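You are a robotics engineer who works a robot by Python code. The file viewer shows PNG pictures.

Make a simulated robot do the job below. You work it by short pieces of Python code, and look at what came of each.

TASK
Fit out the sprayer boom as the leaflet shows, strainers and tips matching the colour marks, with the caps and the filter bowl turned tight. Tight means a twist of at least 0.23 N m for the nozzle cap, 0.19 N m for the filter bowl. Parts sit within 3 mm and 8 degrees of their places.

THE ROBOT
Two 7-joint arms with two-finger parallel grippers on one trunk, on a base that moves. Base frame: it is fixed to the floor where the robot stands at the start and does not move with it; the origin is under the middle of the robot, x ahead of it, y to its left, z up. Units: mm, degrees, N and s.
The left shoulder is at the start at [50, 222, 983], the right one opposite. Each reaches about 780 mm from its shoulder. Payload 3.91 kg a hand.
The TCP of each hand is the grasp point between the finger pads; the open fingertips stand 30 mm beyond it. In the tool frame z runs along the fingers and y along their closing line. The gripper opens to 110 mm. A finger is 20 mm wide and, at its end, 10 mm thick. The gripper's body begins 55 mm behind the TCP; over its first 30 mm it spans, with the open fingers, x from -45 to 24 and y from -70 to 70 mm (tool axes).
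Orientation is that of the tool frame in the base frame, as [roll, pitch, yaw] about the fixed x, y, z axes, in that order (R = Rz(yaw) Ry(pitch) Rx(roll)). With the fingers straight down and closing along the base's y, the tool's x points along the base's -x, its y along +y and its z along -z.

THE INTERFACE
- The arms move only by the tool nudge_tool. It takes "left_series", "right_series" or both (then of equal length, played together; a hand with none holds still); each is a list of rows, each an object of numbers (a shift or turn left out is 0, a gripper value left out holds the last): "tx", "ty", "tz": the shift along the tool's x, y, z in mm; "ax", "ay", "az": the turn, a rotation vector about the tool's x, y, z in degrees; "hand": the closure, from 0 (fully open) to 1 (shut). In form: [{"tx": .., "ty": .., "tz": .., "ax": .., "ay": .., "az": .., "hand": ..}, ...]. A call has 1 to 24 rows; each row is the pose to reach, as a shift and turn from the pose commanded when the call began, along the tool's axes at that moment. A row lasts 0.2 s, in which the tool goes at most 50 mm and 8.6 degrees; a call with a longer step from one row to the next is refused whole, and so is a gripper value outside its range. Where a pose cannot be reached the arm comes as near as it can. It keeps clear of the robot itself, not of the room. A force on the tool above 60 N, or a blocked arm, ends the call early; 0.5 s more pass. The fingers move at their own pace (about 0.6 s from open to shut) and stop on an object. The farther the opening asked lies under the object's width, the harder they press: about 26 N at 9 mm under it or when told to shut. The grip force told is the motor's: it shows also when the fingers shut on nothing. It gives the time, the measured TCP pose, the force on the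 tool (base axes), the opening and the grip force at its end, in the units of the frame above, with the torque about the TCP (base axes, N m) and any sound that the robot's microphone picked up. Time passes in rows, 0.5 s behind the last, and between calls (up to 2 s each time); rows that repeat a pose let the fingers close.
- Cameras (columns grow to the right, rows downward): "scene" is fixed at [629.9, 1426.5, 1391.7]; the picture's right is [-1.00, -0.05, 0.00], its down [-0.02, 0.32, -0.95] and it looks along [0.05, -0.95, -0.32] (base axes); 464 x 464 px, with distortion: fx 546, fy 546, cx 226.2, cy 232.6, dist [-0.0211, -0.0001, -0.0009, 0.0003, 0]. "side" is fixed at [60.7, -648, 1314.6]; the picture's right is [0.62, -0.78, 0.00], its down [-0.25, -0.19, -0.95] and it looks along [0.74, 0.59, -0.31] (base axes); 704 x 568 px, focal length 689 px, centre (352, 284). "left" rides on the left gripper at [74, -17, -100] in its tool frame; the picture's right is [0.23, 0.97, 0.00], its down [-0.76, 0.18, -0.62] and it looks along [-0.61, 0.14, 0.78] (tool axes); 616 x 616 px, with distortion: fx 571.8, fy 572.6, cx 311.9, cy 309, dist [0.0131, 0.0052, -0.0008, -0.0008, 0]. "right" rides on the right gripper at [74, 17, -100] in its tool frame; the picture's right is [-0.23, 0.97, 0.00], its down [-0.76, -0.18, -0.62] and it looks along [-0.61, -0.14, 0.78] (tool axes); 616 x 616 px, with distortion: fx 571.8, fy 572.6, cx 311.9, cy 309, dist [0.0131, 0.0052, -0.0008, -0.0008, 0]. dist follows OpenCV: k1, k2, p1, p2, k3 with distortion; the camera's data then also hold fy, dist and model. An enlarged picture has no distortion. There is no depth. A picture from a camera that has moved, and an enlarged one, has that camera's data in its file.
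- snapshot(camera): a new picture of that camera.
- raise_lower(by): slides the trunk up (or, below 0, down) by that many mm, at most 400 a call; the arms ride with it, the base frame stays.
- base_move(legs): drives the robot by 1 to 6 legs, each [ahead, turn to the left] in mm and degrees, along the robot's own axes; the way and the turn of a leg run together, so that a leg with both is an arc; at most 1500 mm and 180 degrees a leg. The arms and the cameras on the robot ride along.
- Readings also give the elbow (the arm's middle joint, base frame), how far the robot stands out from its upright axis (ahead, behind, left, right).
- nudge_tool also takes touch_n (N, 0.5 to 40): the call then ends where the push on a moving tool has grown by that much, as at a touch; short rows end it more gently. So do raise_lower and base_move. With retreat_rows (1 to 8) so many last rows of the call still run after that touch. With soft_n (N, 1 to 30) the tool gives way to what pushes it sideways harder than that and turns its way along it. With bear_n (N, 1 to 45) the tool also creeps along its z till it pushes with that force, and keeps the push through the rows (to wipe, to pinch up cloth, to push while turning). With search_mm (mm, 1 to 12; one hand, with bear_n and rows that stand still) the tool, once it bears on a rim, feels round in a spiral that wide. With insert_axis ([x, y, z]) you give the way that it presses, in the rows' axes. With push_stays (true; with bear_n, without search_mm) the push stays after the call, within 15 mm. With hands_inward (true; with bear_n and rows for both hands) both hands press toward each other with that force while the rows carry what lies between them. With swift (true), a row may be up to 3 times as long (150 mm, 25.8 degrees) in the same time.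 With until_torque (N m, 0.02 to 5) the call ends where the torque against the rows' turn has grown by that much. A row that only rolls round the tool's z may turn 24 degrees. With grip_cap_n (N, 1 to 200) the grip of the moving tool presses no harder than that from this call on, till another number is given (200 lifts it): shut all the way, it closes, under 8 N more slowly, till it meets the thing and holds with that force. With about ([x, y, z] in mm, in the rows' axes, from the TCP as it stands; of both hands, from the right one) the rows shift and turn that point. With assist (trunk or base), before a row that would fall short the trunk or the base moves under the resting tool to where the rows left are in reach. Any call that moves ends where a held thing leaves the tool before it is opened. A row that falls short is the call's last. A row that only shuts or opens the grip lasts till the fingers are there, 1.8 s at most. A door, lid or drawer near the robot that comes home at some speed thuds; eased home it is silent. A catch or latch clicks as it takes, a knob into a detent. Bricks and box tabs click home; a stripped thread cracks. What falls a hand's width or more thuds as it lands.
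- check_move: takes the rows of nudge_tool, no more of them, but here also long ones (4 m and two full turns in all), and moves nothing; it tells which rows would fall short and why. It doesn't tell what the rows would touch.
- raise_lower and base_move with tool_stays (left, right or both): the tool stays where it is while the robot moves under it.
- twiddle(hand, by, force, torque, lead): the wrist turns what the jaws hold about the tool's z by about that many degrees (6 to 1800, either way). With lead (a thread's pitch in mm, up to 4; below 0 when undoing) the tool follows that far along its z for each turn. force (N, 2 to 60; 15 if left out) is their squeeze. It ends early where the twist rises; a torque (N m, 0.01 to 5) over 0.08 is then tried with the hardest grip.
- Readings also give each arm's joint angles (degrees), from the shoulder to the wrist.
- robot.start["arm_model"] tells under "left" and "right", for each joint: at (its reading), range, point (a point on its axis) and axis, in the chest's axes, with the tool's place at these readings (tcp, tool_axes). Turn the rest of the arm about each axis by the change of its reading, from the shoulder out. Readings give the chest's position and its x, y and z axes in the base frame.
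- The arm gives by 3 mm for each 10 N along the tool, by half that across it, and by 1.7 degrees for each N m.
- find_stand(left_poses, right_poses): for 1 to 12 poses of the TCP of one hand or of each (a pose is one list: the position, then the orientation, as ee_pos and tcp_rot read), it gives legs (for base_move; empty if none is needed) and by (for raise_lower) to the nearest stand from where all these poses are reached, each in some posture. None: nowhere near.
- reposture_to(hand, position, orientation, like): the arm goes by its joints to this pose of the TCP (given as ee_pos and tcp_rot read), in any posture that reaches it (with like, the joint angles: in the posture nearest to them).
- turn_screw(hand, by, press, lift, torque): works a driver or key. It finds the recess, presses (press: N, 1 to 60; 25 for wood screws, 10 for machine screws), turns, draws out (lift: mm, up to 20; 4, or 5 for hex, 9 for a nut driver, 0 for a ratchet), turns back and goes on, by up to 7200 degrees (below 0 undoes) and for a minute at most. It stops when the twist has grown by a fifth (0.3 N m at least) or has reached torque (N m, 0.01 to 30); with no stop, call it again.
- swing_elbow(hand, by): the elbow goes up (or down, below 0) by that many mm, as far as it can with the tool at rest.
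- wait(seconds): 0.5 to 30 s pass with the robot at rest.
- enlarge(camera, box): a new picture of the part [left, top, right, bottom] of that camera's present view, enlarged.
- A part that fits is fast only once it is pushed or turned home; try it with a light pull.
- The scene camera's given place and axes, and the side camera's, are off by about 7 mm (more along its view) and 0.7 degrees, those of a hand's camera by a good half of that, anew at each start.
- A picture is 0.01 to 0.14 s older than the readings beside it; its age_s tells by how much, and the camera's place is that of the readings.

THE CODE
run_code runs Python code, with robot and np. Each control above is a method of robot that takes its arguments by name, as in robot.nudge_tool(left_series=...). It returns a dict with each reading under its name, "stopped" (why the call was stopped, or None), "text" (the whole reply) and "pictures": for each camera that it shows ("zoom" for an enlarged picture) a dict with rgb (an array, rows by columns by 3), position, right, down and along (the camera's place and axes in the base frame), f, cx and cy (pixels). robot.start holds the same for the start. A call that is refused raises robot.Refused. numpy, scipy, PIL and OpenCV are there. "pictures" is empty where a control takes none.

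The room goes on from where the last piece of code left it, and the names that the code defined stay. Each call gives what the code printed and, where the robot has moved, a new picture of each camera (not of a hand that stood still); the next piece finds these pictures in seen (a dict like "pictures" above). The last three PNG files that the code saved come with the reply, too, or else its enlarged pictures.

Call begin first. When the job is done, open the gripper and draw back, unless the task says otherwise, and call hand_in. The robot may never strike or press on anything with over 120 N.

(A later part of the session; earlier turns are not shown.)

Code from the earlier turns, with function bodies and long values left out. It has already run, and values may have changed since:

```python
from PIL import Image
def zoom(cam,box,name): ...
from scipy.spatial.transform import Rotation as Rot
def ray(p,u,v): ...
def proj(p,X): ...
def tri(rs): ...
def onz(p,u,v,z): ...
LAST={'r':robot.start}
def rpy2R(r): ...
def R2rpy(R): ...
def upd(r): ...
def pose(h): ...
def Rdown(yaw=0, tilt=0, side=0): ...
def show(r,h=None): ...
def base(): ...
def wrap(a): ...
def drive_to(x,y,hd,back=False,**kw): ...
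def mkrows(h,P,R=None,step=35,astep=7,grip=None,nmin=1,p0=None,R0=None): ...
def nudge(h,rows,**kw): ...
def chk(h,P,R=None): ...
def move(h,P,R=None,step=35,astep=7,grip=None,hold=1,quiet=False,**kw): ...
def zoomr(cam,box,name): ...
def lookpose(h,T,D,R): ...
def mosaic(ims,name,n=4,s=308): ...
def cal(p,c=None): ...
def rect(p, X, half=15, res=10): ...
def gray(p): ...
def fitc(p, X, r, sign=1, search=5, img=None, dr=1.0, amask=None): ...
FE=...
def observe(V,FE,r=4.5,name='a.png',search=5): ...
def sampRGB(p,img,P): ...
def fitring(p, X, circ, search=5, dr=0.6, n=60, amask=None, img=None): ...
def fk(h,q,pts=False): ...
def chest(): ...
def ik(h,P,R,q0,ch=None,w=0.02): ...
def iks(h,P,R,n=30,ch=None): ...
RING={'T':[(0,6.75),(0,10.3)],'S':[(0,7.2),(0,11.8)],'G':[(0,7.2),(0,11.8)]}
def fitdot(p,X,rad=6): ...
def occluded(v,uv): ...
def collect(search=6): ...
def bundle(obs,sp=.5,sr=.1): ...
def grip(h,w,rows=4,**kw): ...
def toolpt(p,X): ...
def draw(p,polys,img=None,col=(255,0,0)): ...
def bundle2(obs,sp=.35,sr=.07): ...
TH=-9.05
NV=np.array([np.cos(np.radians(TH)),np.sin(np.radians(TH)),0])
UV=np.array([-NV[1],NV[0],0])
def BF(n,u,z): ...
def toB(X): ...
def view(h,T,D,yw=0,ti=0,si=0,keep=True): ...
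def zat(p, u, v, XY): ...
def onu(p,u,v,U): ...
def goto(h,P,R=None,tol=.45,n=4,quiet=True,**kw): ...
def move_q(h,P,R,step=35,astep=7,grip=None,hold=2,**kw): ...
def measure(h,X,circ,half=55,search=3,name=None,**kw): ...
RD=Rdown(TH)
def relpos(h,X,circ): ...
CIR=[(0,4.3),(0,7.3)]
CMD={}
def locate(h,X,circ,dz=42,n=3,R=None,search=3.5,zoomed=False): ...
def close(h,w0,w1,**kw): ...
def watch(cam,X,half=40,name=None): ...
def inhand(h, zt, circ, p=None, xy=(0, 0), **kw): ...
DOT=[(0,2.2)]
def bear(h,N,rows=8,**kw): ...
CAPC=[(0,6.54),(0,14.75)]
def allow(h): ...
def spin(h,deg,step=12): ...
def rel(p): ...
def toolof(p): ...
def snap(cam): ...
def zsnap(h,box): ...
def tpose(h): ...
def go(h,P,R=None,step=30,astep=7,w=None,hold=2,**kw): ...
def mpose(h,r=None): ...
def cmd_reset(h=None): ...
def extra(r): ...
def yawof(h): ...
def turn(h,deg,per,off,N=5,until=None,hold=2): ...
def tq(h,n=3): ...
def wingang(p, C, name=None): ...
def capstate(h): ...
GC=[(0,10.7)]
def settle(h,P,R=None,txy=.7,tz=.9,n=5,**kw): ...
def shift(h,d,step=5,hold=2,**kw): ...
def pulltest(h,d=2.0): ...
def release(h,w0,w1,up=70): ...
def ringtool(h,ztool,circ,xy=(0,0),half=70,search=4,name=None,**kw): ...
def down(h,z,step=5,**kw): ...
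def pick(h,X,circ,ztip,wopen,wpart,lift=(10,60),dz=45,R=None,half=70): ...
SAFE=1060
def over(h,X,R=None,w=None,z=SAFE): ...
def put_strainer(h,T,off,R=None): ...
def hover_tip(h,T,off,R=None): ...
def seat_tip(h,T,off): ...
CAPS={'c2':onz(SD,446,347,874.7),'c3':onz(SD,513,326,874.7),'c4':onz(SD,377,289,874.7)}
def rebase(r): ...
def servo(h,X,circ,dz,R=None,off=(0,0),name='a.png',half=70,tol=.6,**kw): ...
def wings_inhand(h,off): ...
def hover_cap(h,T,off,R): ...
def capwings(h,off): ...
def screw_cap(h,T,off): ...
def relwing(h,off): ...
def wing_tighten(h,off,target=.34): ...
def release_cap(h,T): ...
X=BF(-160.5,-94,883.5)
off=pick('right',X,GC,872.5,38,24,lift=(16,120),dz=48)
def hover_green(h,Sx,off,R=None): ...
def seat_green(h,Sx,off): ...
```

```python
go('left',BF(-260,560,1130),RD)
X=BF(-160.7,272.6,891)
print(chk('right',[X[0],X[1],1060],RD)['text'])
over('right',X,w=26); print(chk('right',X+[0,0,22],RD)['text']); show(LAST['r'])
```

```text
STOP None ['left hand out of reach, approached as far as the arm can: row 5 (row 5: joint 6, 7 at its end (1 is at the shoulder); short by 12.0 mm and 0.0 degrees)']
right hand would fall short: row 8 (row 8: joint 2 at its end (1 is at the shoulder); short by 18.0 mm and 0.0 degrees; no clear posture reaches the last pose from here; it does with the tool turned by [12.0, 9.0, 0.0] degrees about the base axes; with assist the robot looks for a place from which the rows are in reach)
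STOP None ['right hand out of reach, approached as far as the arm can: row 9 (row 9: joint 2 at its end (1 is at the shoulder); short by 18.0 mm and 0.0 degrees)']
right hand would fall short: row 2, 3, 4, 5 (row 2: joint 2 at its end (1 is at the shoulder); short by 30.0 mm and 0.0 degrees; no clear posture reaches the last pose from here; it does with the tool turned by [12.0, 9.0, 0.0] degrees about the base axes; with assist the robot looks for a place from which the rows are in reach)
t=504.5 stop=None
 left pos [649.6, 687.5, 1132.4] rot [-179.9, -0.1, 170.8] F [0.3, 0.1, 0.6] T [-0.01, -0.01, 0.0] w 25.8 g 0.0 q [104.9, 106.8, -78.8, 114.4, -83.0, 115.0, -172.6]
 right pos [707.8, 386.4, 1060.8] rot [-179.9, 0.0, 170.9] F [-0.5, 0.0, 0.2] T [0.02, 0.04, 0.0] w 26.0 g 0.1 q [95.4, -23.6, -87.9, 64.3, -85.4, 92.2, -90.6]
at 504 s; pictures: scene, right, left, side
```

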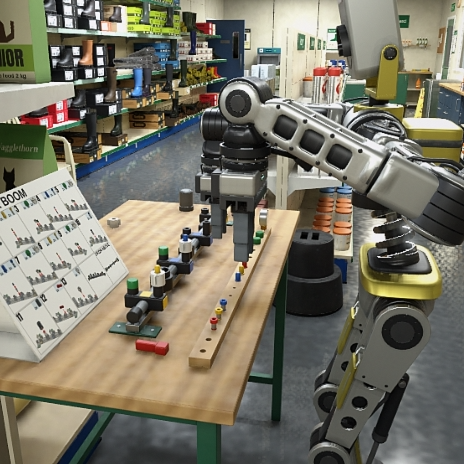

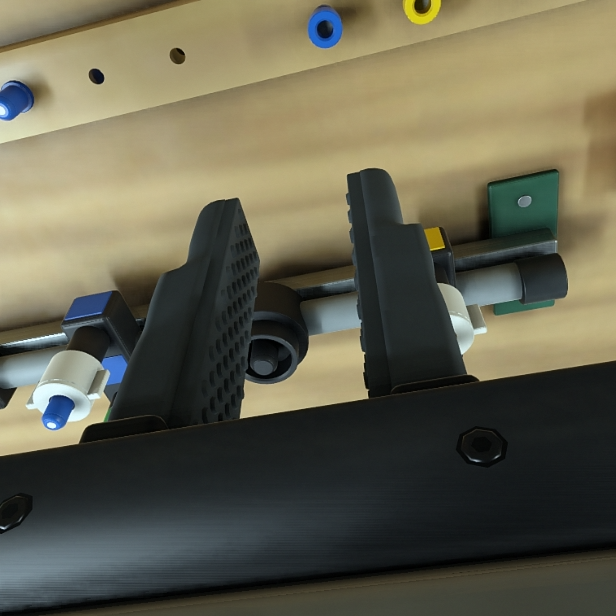

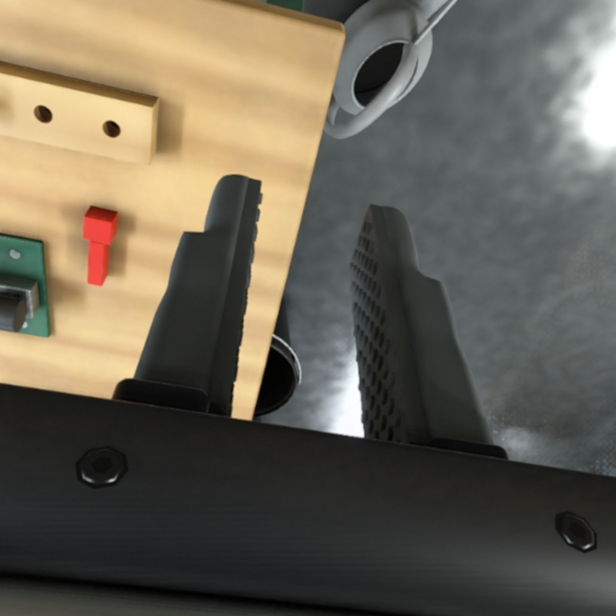

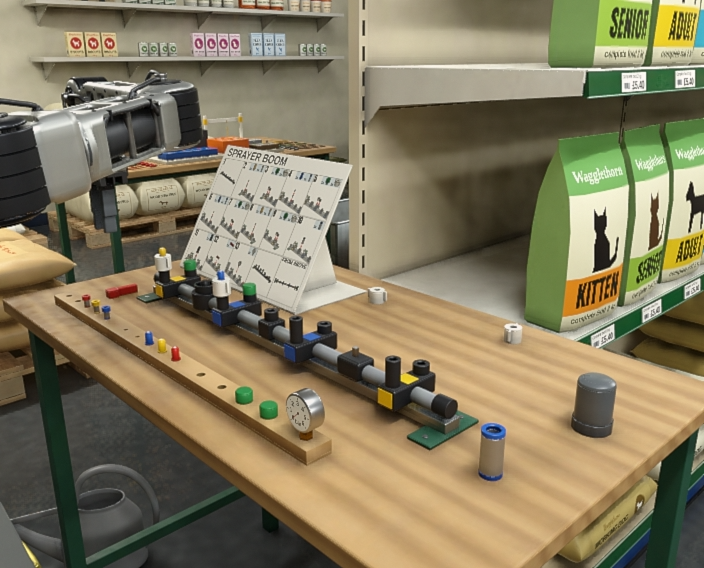

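```python
go('right',BF(-140,-20,1100),RD); go('left',BF(-180,400,1130),Rdown(TH+20))
rebase(robot.base_move(legs=[[0,24]]))
def ok(h,P,R):
    t=chk(h,P,R)['text']
    if t!='every row is in reach': raise RuntimeError(t)
def over(h,X,R=None,w=None,z=SAFE):
    R=RD if R is None else R
    P=CMD[h][0]
    if P[2]<z-8: go(h,[P[0],P[1],z],step=20)
    ok(h,[X[0],X[1],z],R)
    r=go(h,[X[0],X[1],z],R,w=w)
    if r['stopped']: raise RuntimeError('stopped')
    ok(h,[X[0],X[1],X[2]+15],R)
X=BF(-160.7,272.6,891); over('right',X,w=26); show(LAST['r'])
off=pick('right',X,CIR,884,26,15,lift=(32,90),dz=44)
z2=watch('scene',pose('right')[0]-[0,0,40],39,'c.png')
```

```text
base [-486.6   54.4] hd 25.150000000000002 None [391.0, 293.0, 579.0, 422.0] []
t=512.2 stop=None
 left pos [546.3, 646.5, 1131.6] rot [-179.9, 0.0, -144.9] F [0.1, -0.5, -0.6] T [0.03, -0.01, 0.02] w 25.8 g 0.1 q [100.1, 82.7, -76.2, 124.1, -74.9, 108.7, -117.0]
 right pos [699.3, 401.0, 1060.8] rot [-179.8, -0.2, 170.8] F [-0.1, -0.6, 0.0] T [0.0, -0.01, -0.01] w 26.0 g 0.0 q [95.1, 4.1, -88.0, 88.9, -84.7, 92.7, -69.6]
  servo [-0.21, 0.98] [4.26, 7.25] 0.57
  servo [-0.41, -0.42] [4.25, 7.38] 0.51
  at [-160.8  272.6  937.2]
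closed w 13.9 g 24.7 F [-0.3, 0.1, 0.1] T [-0.01, 0.0, 0.0] None
pull F [0.6, -0.1, 0.3] 13.9
lift F [-0.6, -0.3, -1.2] 13.9 zt 23.0
in hand [-2.3 -0.4 23. ] [4.4 7.1] 0.58
at 523 s; pictures: scene, right, left, side, a.png, b.png, c.png
```

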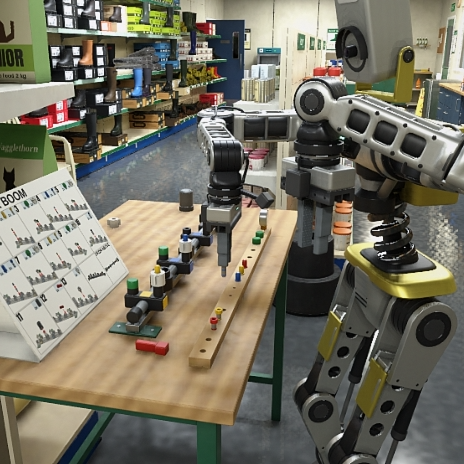

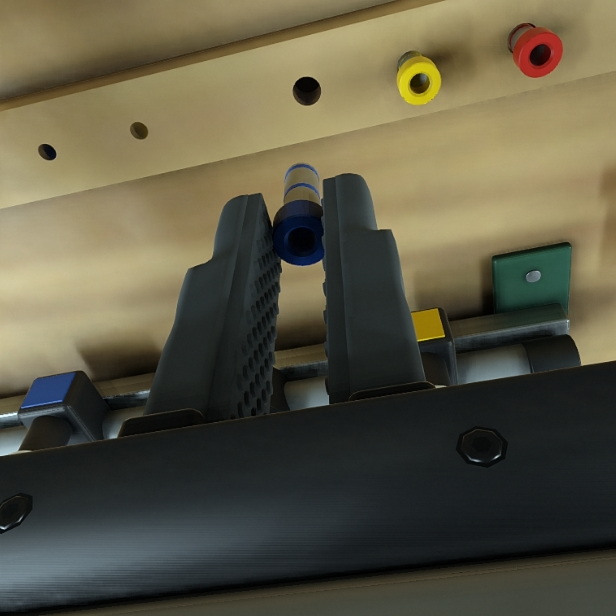

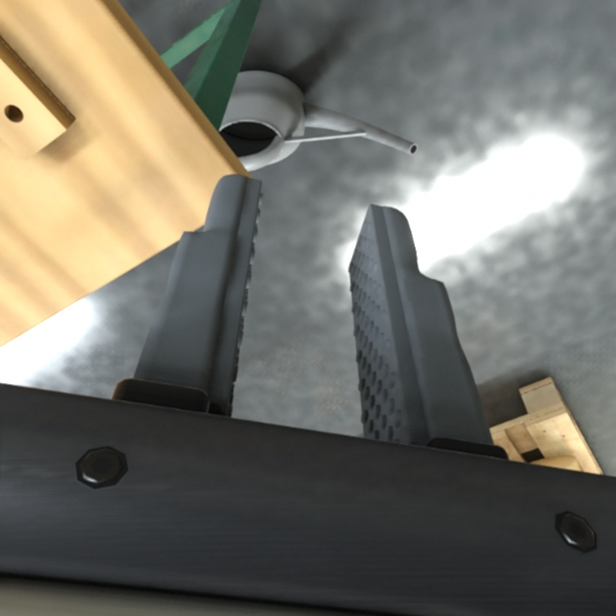

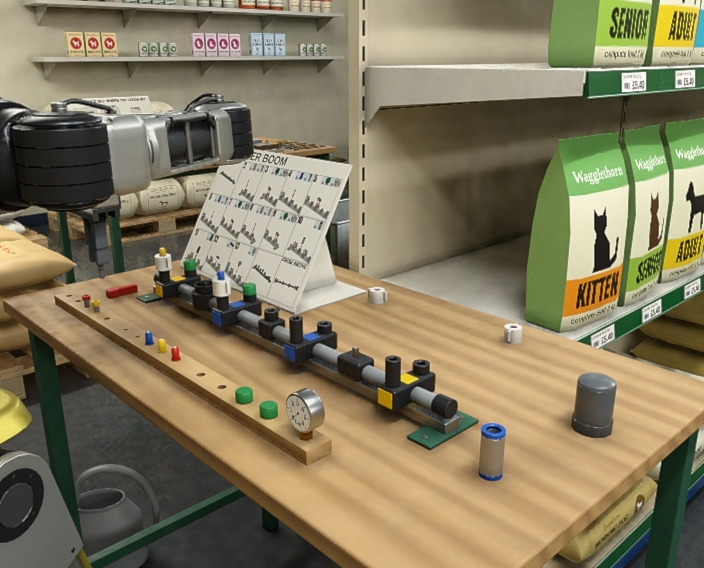

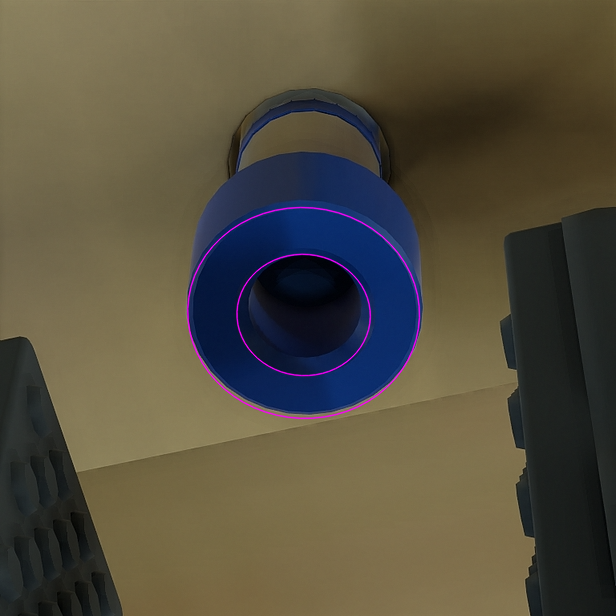

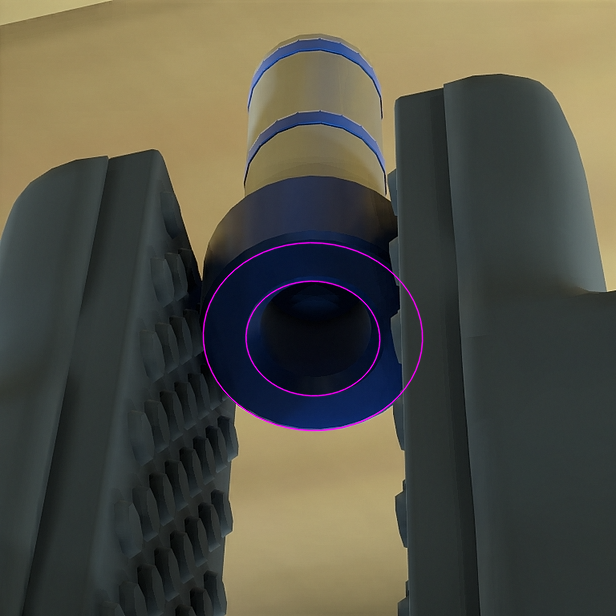

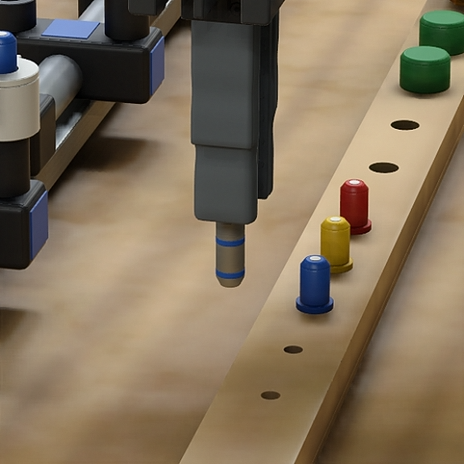

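```python
off=np.array([-1.4,-.2,21.5])
def put_strainer(h,T,off,R=None):
    over(h,T,R); servo(h,T,RING['T'],off[2]+37+28,R,off=off)
    r=down(h,T[2]+off[2]+40,step=8)
    watch('side',T+[0,0,10],35,'a.png')
    r=down(h,T[2]+off[2]+5.5,step=3,touch_n=6); print('in to',CMD[h][0][2],r[h+'_wrist_force'],extra(r))
    if CMD[h][0][2]>T[2]+33: raise RuntimeError('stuck high')
    release(h,12,28,up=45)
    z2=watch('scene',T+[0,0,10],30,'b.png'); z3=watch('side',T+[0,0,10],35,'c.png')
put_strainer('right',FE['T3'],off)
```

```text
servo [-0.49, 1.28] [6.78, 10.36] 0.69
  servo [-1.15, -0.75] [6.81, 10.41] 0.72
  servo [-0.41, 0.29] [6.76, 10.33] 0.68
  at [ -27.   -99.6 1025.9]
STOP stopped in row 13 (right hand): the force on the tool changed by as much as was asked; the commanded pose now lies on the row's line, as far along as the tool got []
in to 970.6220288907911 [-0.4, 0.3, 0.5] ["stopped in row 13 (right hand): the force on the tool changed by as much as was asked; the commanded pose now lies on the row's line, as far along as the tool got"]
at 538 s; pictures: scene, right, side, a.png, b.png, c.png
```

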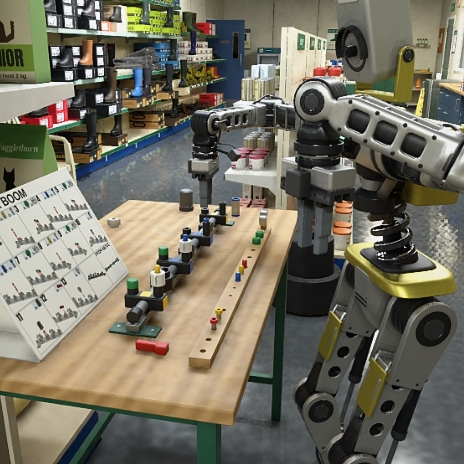

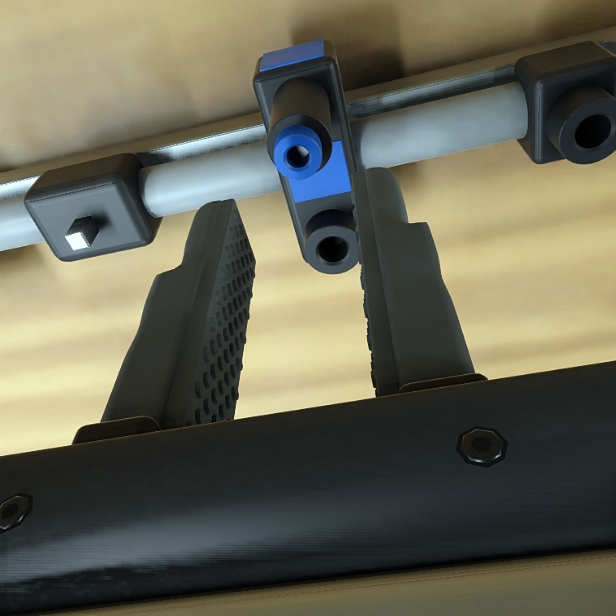

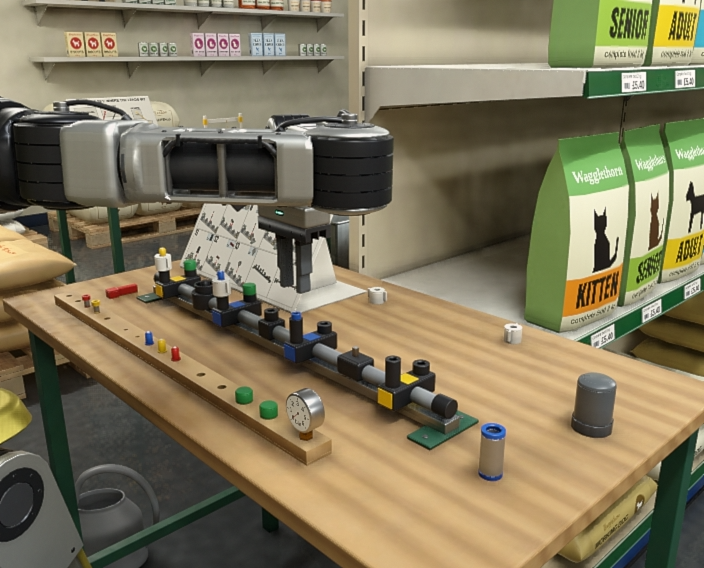

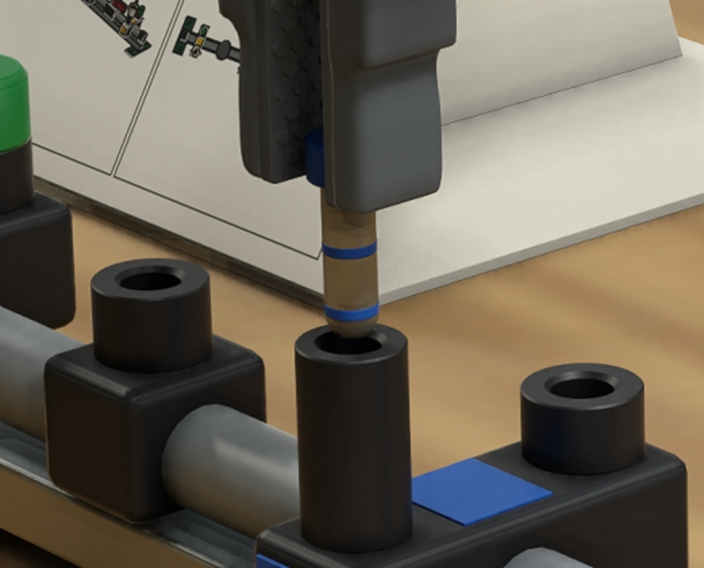

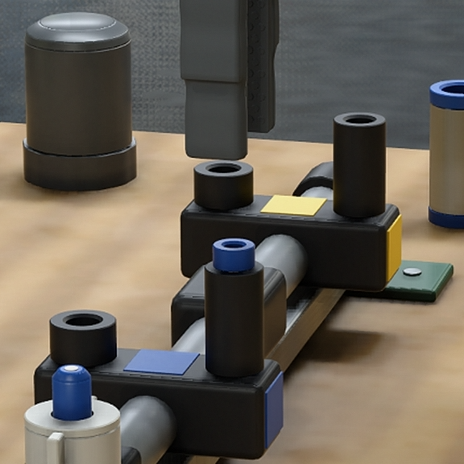

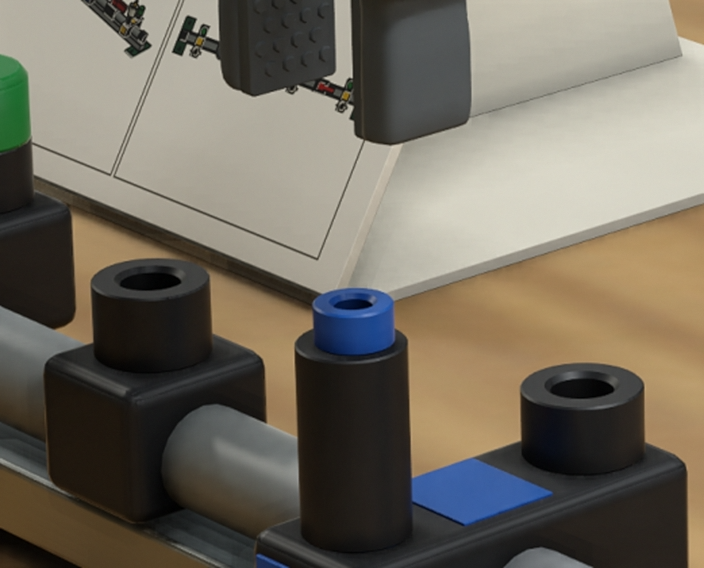

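```python
X=BF(-160.8,115.5,890); over('right',X,w=24)
off=pick('right',X,DOT,874.5,24,12,lift=(10,100))
hover_tip('right',FE['T3'],off)
```

```text
servo [-1.7, 0.3] [2.19] 1.0
  servo [1.52, 0.65] [2.18] 1.0
  servo [-0.51, 0.19] [2.18] 1.0
  at [-160.8  116.3  935. ]
closed w 10.8 g 26.4 F [-0.5, -0.6, 1.1] T [0.04, -0.03, -0.02] None
pull F [0.6, -0.8, 1.1] 10.8
lift F [-0.6, 0.4, -1.1] 10.8 zt 14.5
in hand [-2.7 -0.1 14.5] [2.1] 0.93
  servo [-0.08, -0.04] [4.48, 7.48] 0.62
  at [ -28.2 -100.5 1022.6]
at 559 s; pictures: scene, right, side, a.png, b.png, c.png
```

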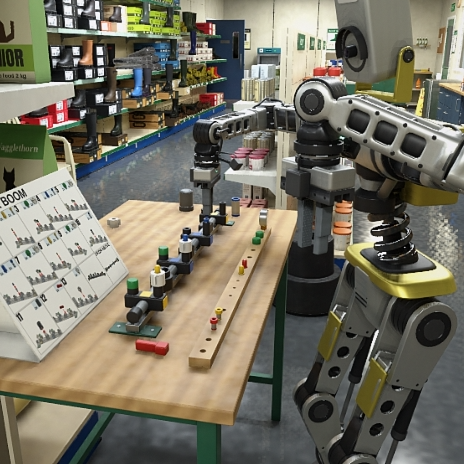

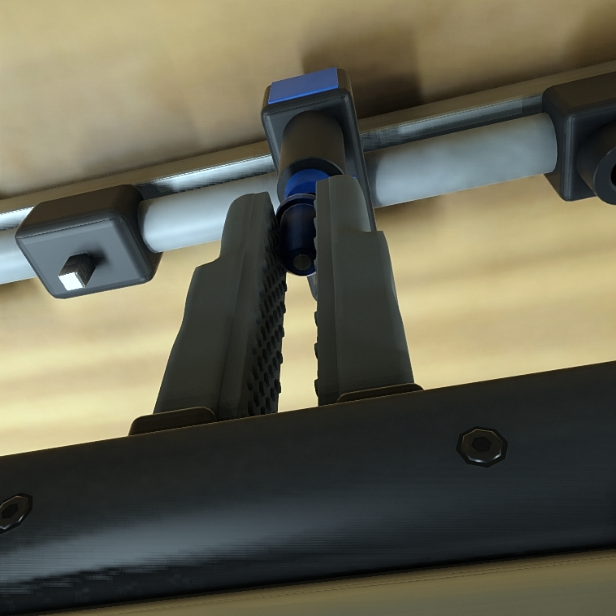

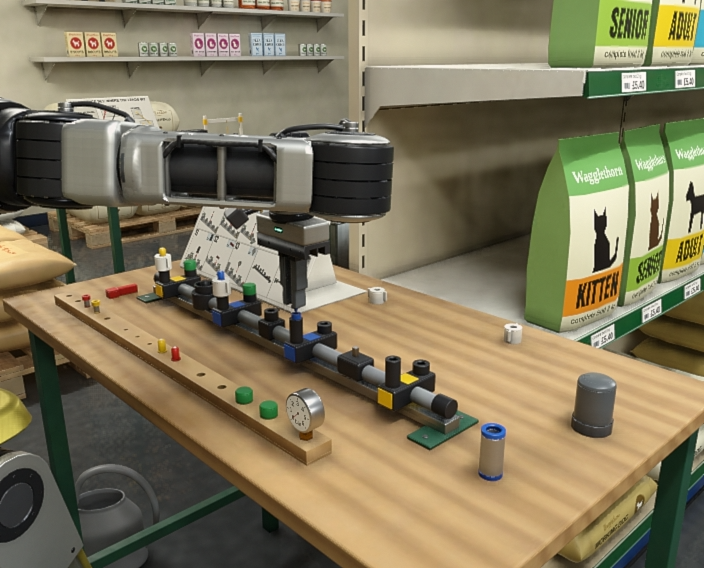

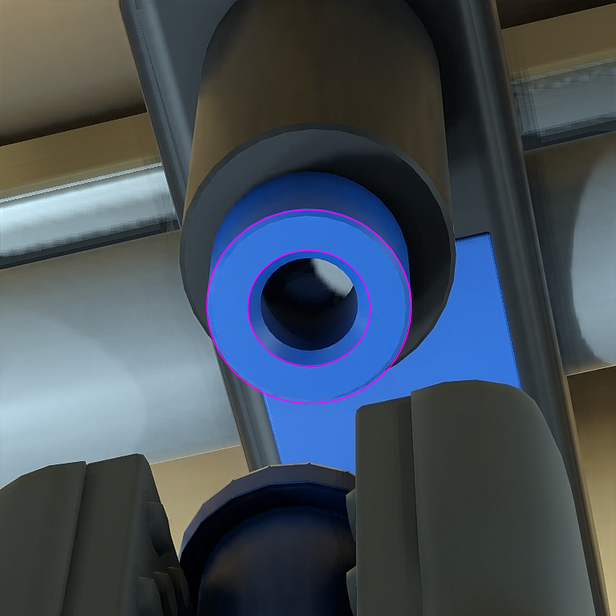

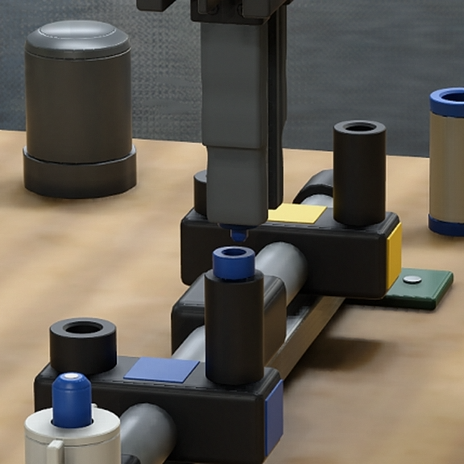

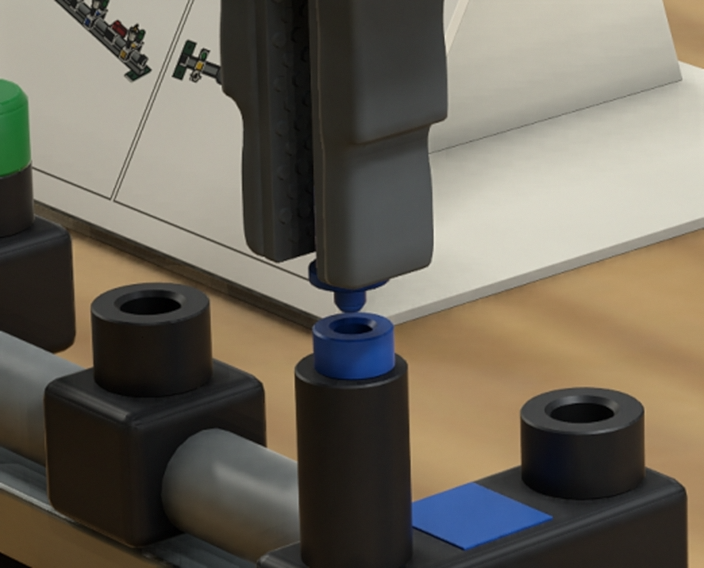

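```python
shift('right',1.6*NV+1.2*UV)
watch('side',FE['T3']+[0,0,15],35,'a.png')
seat_tip('right',FE['T3'],off)
```

```text
bear 10 moved [  1.1  -0.3 -10.3] z 981.5 F [-1.2, -0.3, 9.9] [-0.72, -0.46, 6.81] T [-0.09, 0.04, 0.01] w 10.8 None []
z 982.5406755757889 expected 983.4894703735956
at 565 s; pictures: scene, right, side, a.png, b.png, c.png
```

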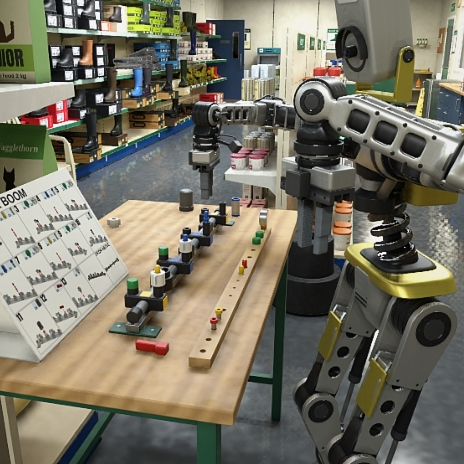

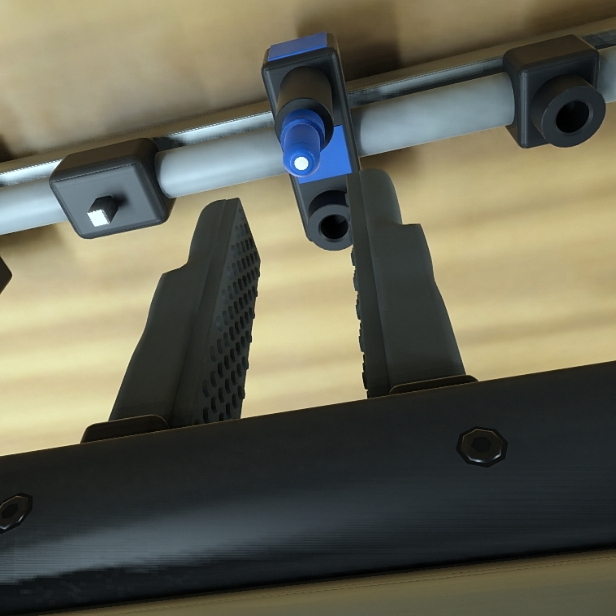

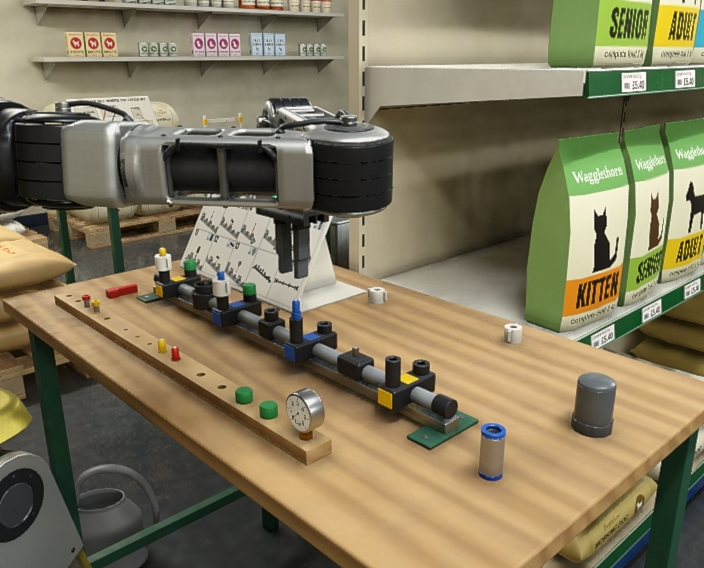

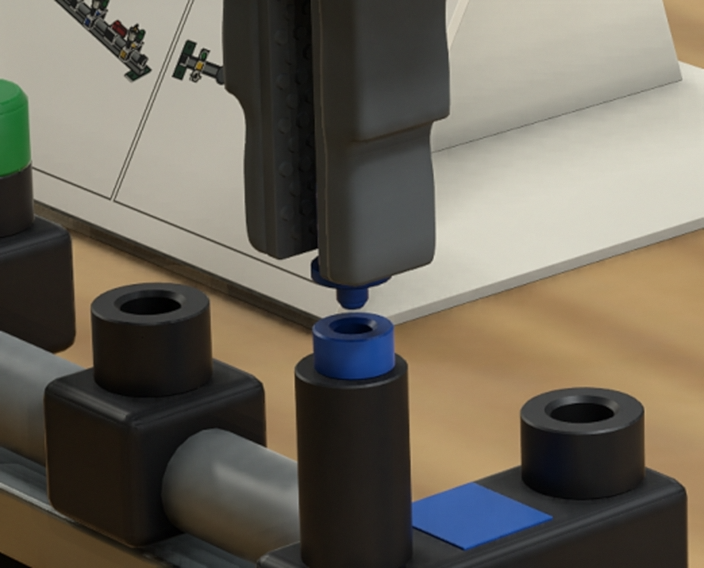

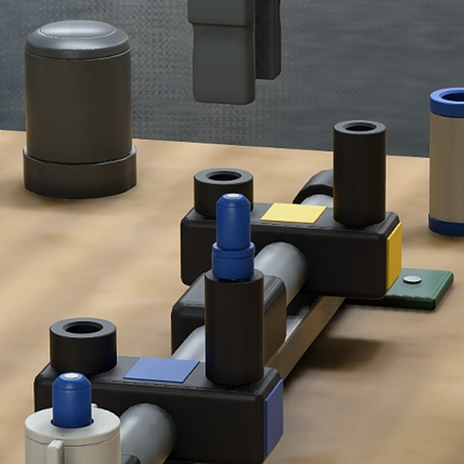

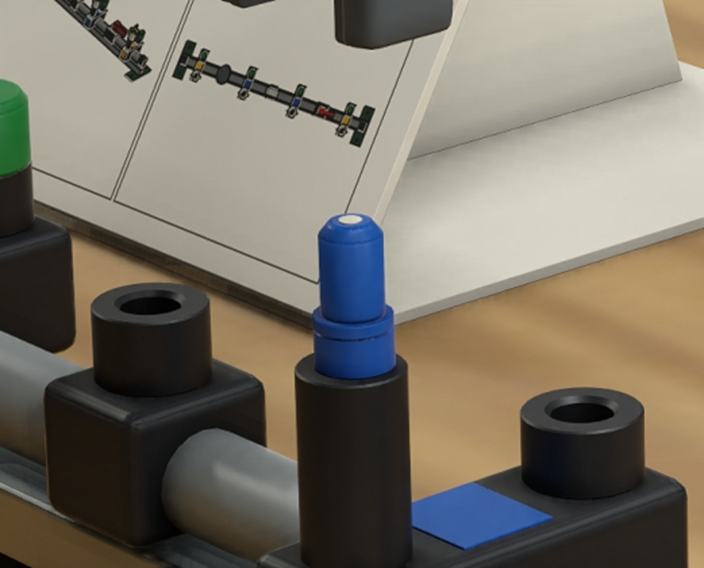

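```python
go('right',BF(-40,-60,1120),Rdown(TH+15))
def stand(n,u,hd,back=False):
    t=BF(n,u,0); r=drive_to(t[0],t[1],TH+hd,back=back); rebase(r)
stand(-435,-35,30)
zq=zsnap('scene',[270,200,464,464]); Image.fromarray(zq['rgb']).save('a.png')
```

```text
[[0, np.float64(-85.23164007951704)], [np.float64(103.22622720131486), 0], [0, np.float64(89.98164007951704)]] None [377.5, 132.5, 21.1] [403.0, 293.0, 578.0, 561.0]
base [-434.4  -40.8] hd 30.150000000000002 None [403.0, 293.0, 578.0, 561.0] []
at 575 s; pictures: scene, right, left, side, a.png
```

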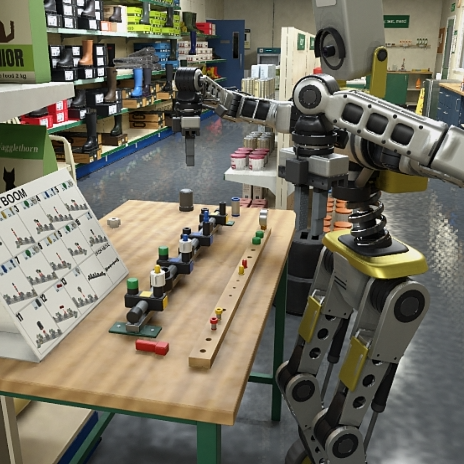

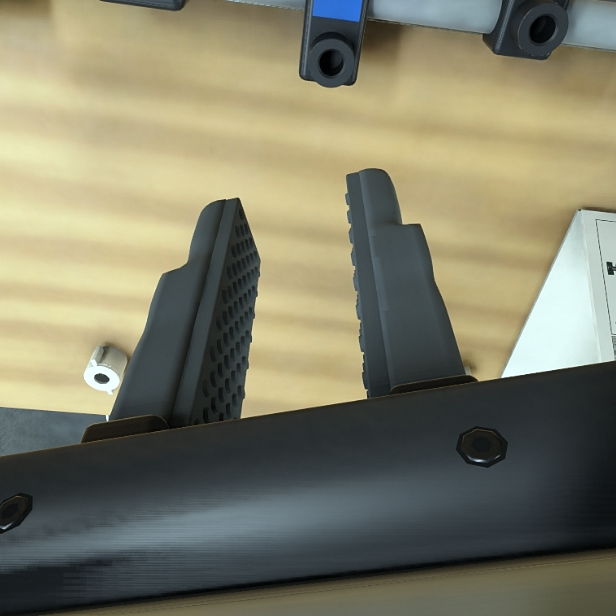

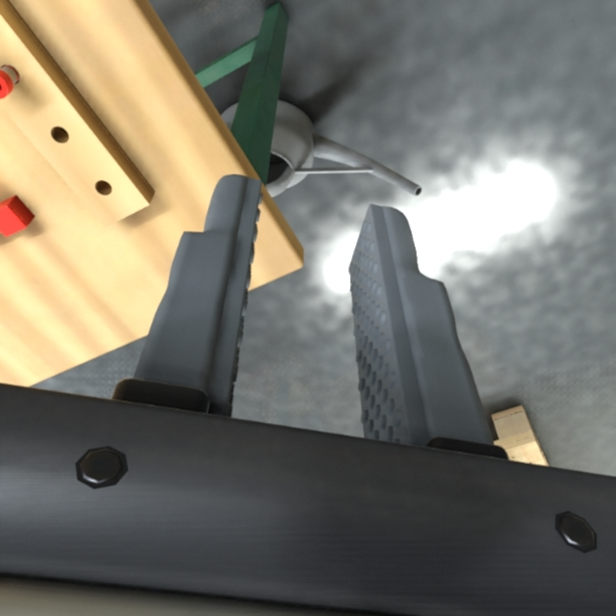

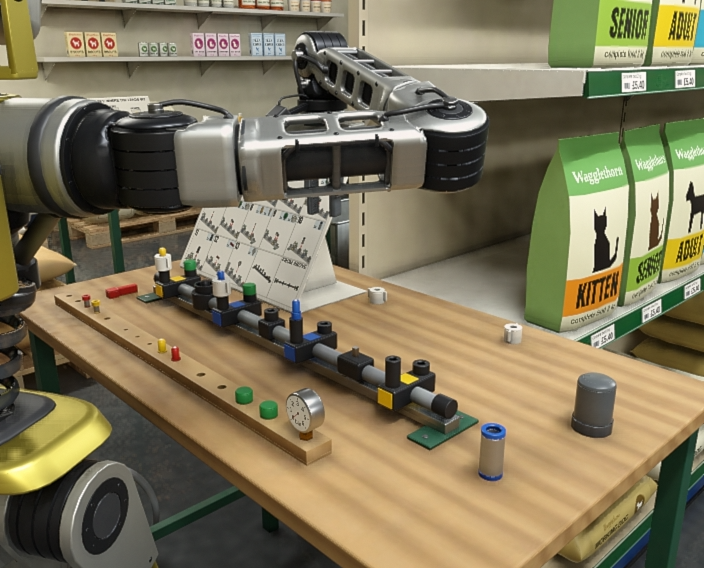

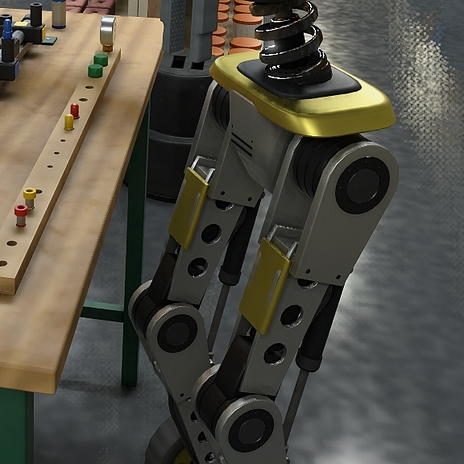

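```python
rebase(robot.base_move(legs=[[0,25]]))
zq=zsnap('scene',[270,200,464,464]); Image.fromarray(zq['rgb']).save('a.png'); q=cal(zq)
show(LAST['r']); print(chest())
R3=Rdown(TH+16)
for P,R in ((CAPS['c3']+[0,0,150],R3),(CAPS['c3']+[0,0,9],R3)):
    print(chk('right',P,R)['text']); print(ik('right',P,R,np.array(LAST['r']['right_joint angles'])))
```

```text
base [-438.1  -42. ] hd 55.25 None [403.0, 293.0, 579.0, 561.0] []
t=577.2 stop=None
 left pos [346.7, 595.5, 1130.8] rot [-179.9, -0.1, -114.7] F [-0.8, -0.5, 0.0] T [-0.01, -0.01, 0.02] w 25.8 g 0.2 q [100.3, 82.7, -76.5, 124.1, -75.0, 108.7, -117.1]
 right pos [834.4, 189.3, 1121.8] rot [-180.0, 0.0, -144.1] F [-1.1, 0.0, -0.2] T [-0.03, 0.01, 0.0] w 25.4 g 0.0 q [92.4, 69.7, -71.4, 119.5, -78.7, 107.6, -118.0]
(array([ 378.2,  133.5, 1208.8]), array([[ 0.7, -0.7, -0. ],
       [ 0.7,  0.7,  0. ],
       [ 0. , -0. ,  1. ]]))
right hand would fall short: row 12, 13, 14 (row 12: joint 7 at its end (1 is at the shoulder); short by 8.0 mm and 0.0 degrees; another posture of the arm reaches the last pose; with assist the robot looks for a place from which the rows are in reach)
(array([  69.4,   97.3,  -73.2,   60.1,  -90. ,   85.5, -172. ]), 29.9789673624946)
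right hand would fall short: row 13, 14, 15 (row 13: joint 7 at its end (1 is at the shoulder); short by 23.0 mm and 1.0 degrees; another posture of the arm reaches the last pose; with assist the robot looks for a place from which the rows are in reach)
(array([ 117.8,   92.6, -147. ,   56.8,  -80.4,   61.4, -172. ]), 34.43220261425922)
at 577 s; pictures: scene, right, left, side, a.png
```

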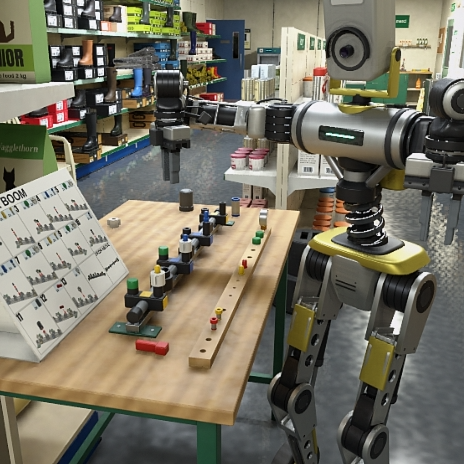

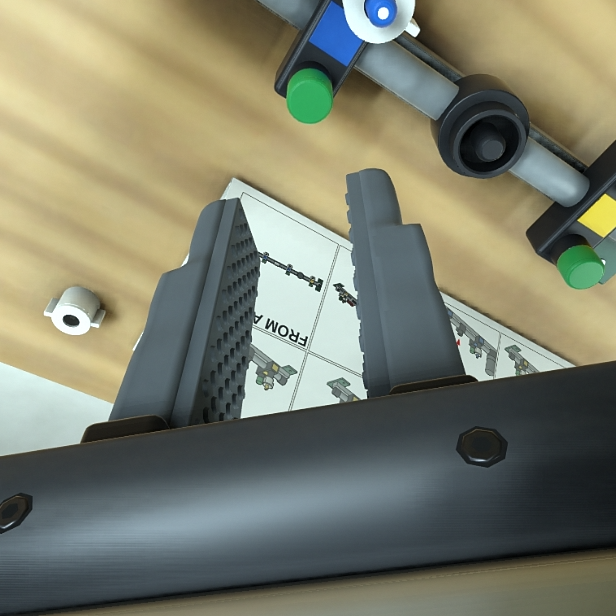

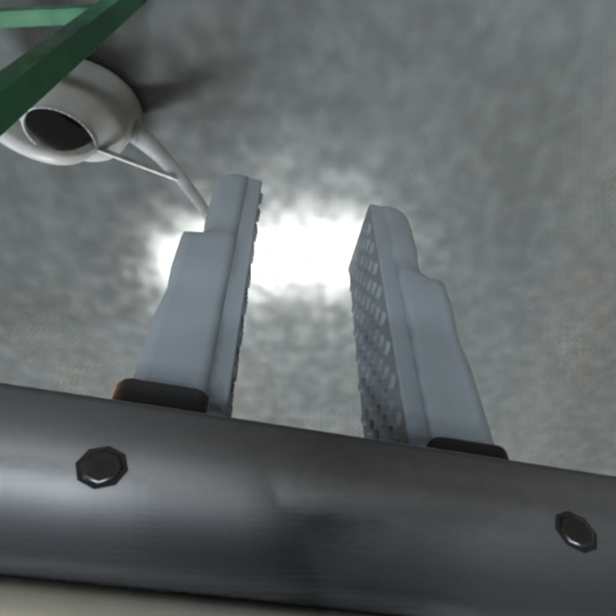

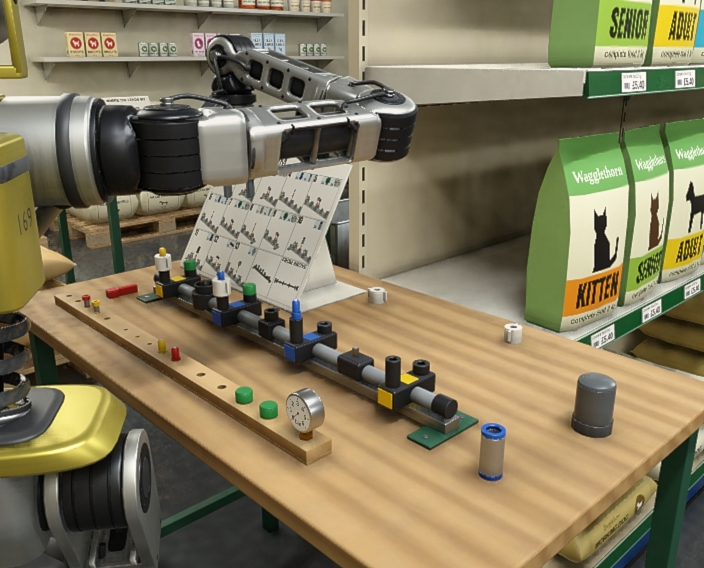

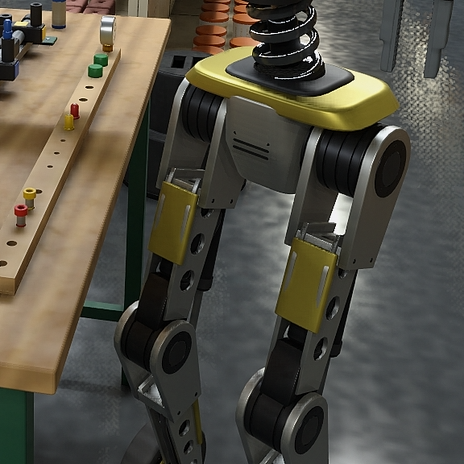

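```python
R3=Rdown(TH-22); X=CAPS['c3']
go('right',BF(80,-120,1060),R3,w=48)
print(chk('right',X+[0,0,9],R3)['text'])
over('right',X,R3,z=1000)
off=pick('right',X,CAPC,854,48,29.8,lift=(10,100),R=R3,dz=48,half=90); show(LAST['r'],'right'); print(chest()[0])
```

```text
every row is in reach
  servo [3.41, -1.3] [6.65, 14.85] 0.93
  servo [-0.53, -0.75] [6.68, 14.85] 0.89
  servo [-0.12, 1.11] [6.66, 14.83] 0.91
  servo [0.52, -0.0] [6.63, 14.76] 0.93
  at [ 316.3 -254.1  925.3]
closed w 28.6 g 24.7 F [-0.4, -0.2, -0.7] T [0.0, 0.02, 0.01] None
pull F [0.1, 0.1, -0.2] 28.6
lift F [0.0, -0.7, 0.3] 28.6 zt 9.5
in hand [-1.3 -0.   9.5] [ 6.6 14.6] 0.71
t=594.8 stop=None
 right pos [1084.5, -195.0, 987.0] rot [180.0, 0.1, 149.1] F [0.0, -0.7, 0.3] T [0.0, -0.01, -0.04] w 28.6 g 25.4 q [73.3, 91.2, -82.7, 46.0, -83.2, 83.5, -148.3]
[ 378.2  133.  1208.5]
at 595 s; pictures: scene, right, side, a.png, b.png
```

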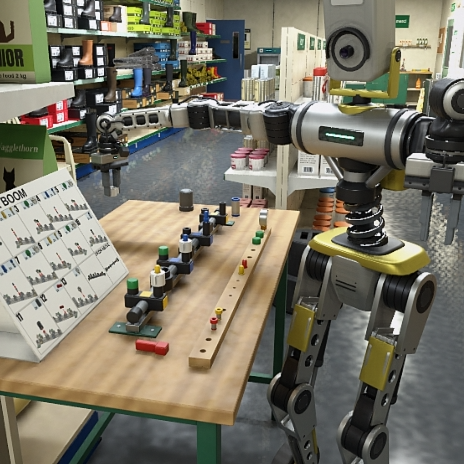

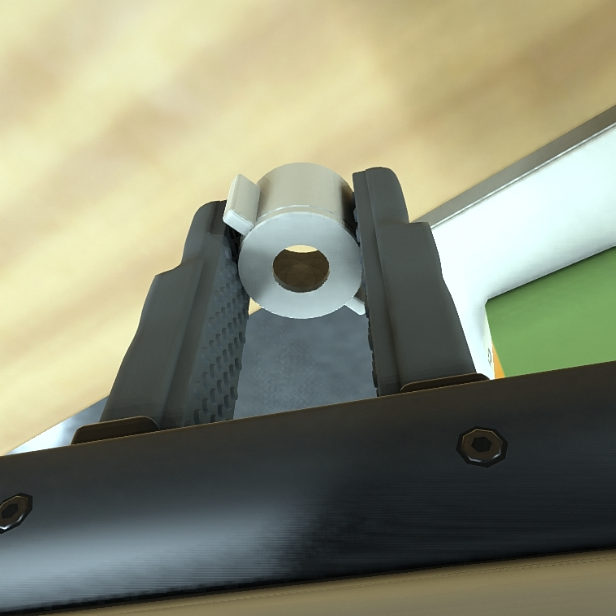

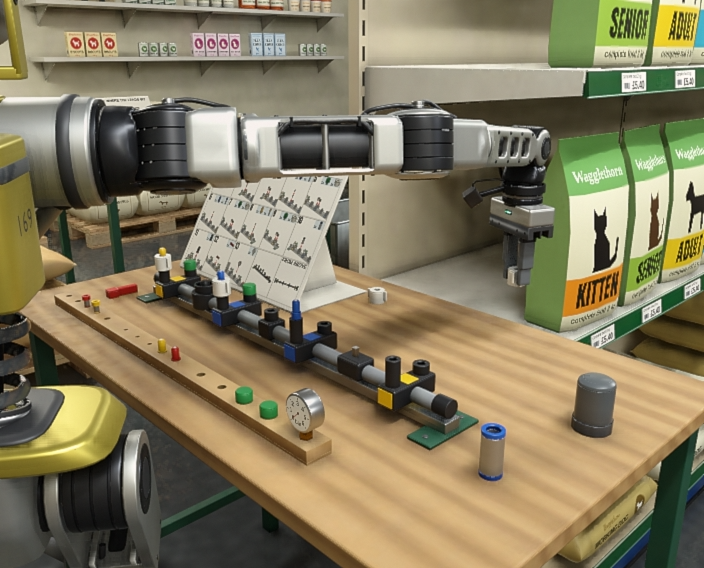

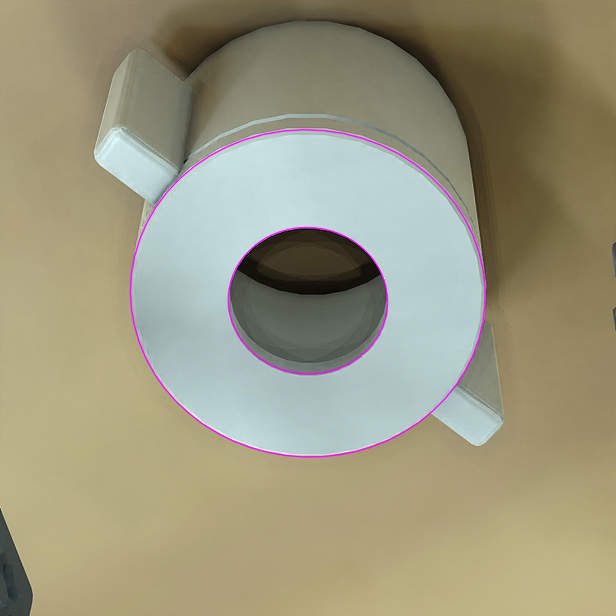

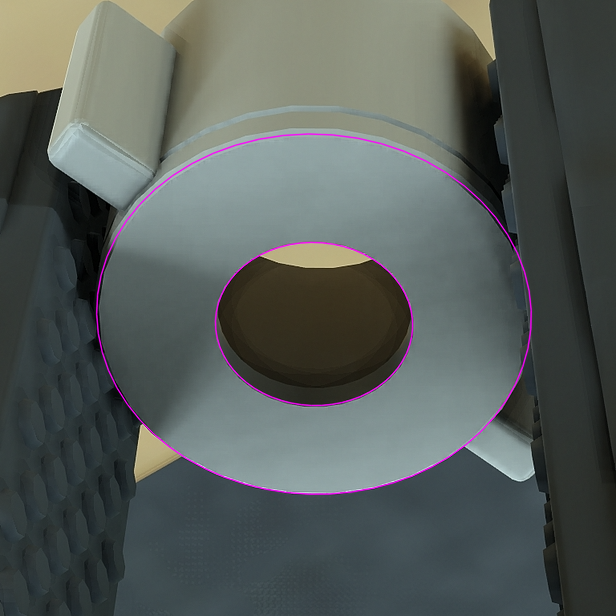

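```python
go('right',BF(120,-150,1080),R3)
go('right',BF(40,60,1090),Rdown(TH+10))
rebase(robot.base_move(legs=[[0,-52]]))
print(toB(CMD['right'][0]),toB(CMD['left'][0]))
def hover_cap(h,T,off,R):
    TP=T+[0,0,28.5]
    over(h,T,R,z=1070); w=capwings(h,off); print('wings',w)
    if abs(w)>25: raise RuntimeError('wings')
    R=Rot.from_euler('z',-w,degrees=True).as_matrix()@R
    servo(h,TP,DOT,off[2]+74,R,off=off,half=60); print('wings',capwings(h,off))
    r=down(h,TP[2]+off[2]+30,step=8)
    r=down(h,TP[2]+off[2]+6.5,step=4,touch_n=2.5)
    for i in range(3):
        m,rs,q=ringtool(h,CMD[h][0][2]-TP[2],DOT,xy=off[:2],half=55,name='a.png',search=3); e=np.r_[m[:2]-off[:2],0]; print('dot in hole',e,rs,q)
        if q<.5 or np.linalg.norm(e)<.7: break
        shift(h,CMD[h][1]@e)
    z2=watch('scene',T+[0,0,15],30,'b.png'); z3=watch('side',T+[0,0,15],35,'c.png')
hover_cap('right',FE['T3'],off,Rdown(TH-38)); print(allow('right'))
```

```text
base [-434.   -40.3] hd 4.950000000000001 None [411.0, 293.0, 578.0, 574.0] []
[ -53.9 -344.2 1092.8] [-151.3  326.4 1130.5]
wings 11.049999999999997
  servo [-2.11, -0.37] [2.12] 1.0
  servo [0.25, 1.13] [2.13] 1.0
  servo [0.33, -0.24] [2.13] 1.0
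  at [ -26.7 -100.7 1051.4]
wings -15.449999999999989
dot in hole [ 0.4 -0.2  0. ] [2.] 0.8333333333333334
(["right joints allow a turn about the tool's z of: [230.0, -120.0]"], [77.7, 32.5, -82.3, 108.4, -99.5, 94.3, -51.1])
at 611 s; pictures: scene, right, left, side, a.png, b.png, c.png
```

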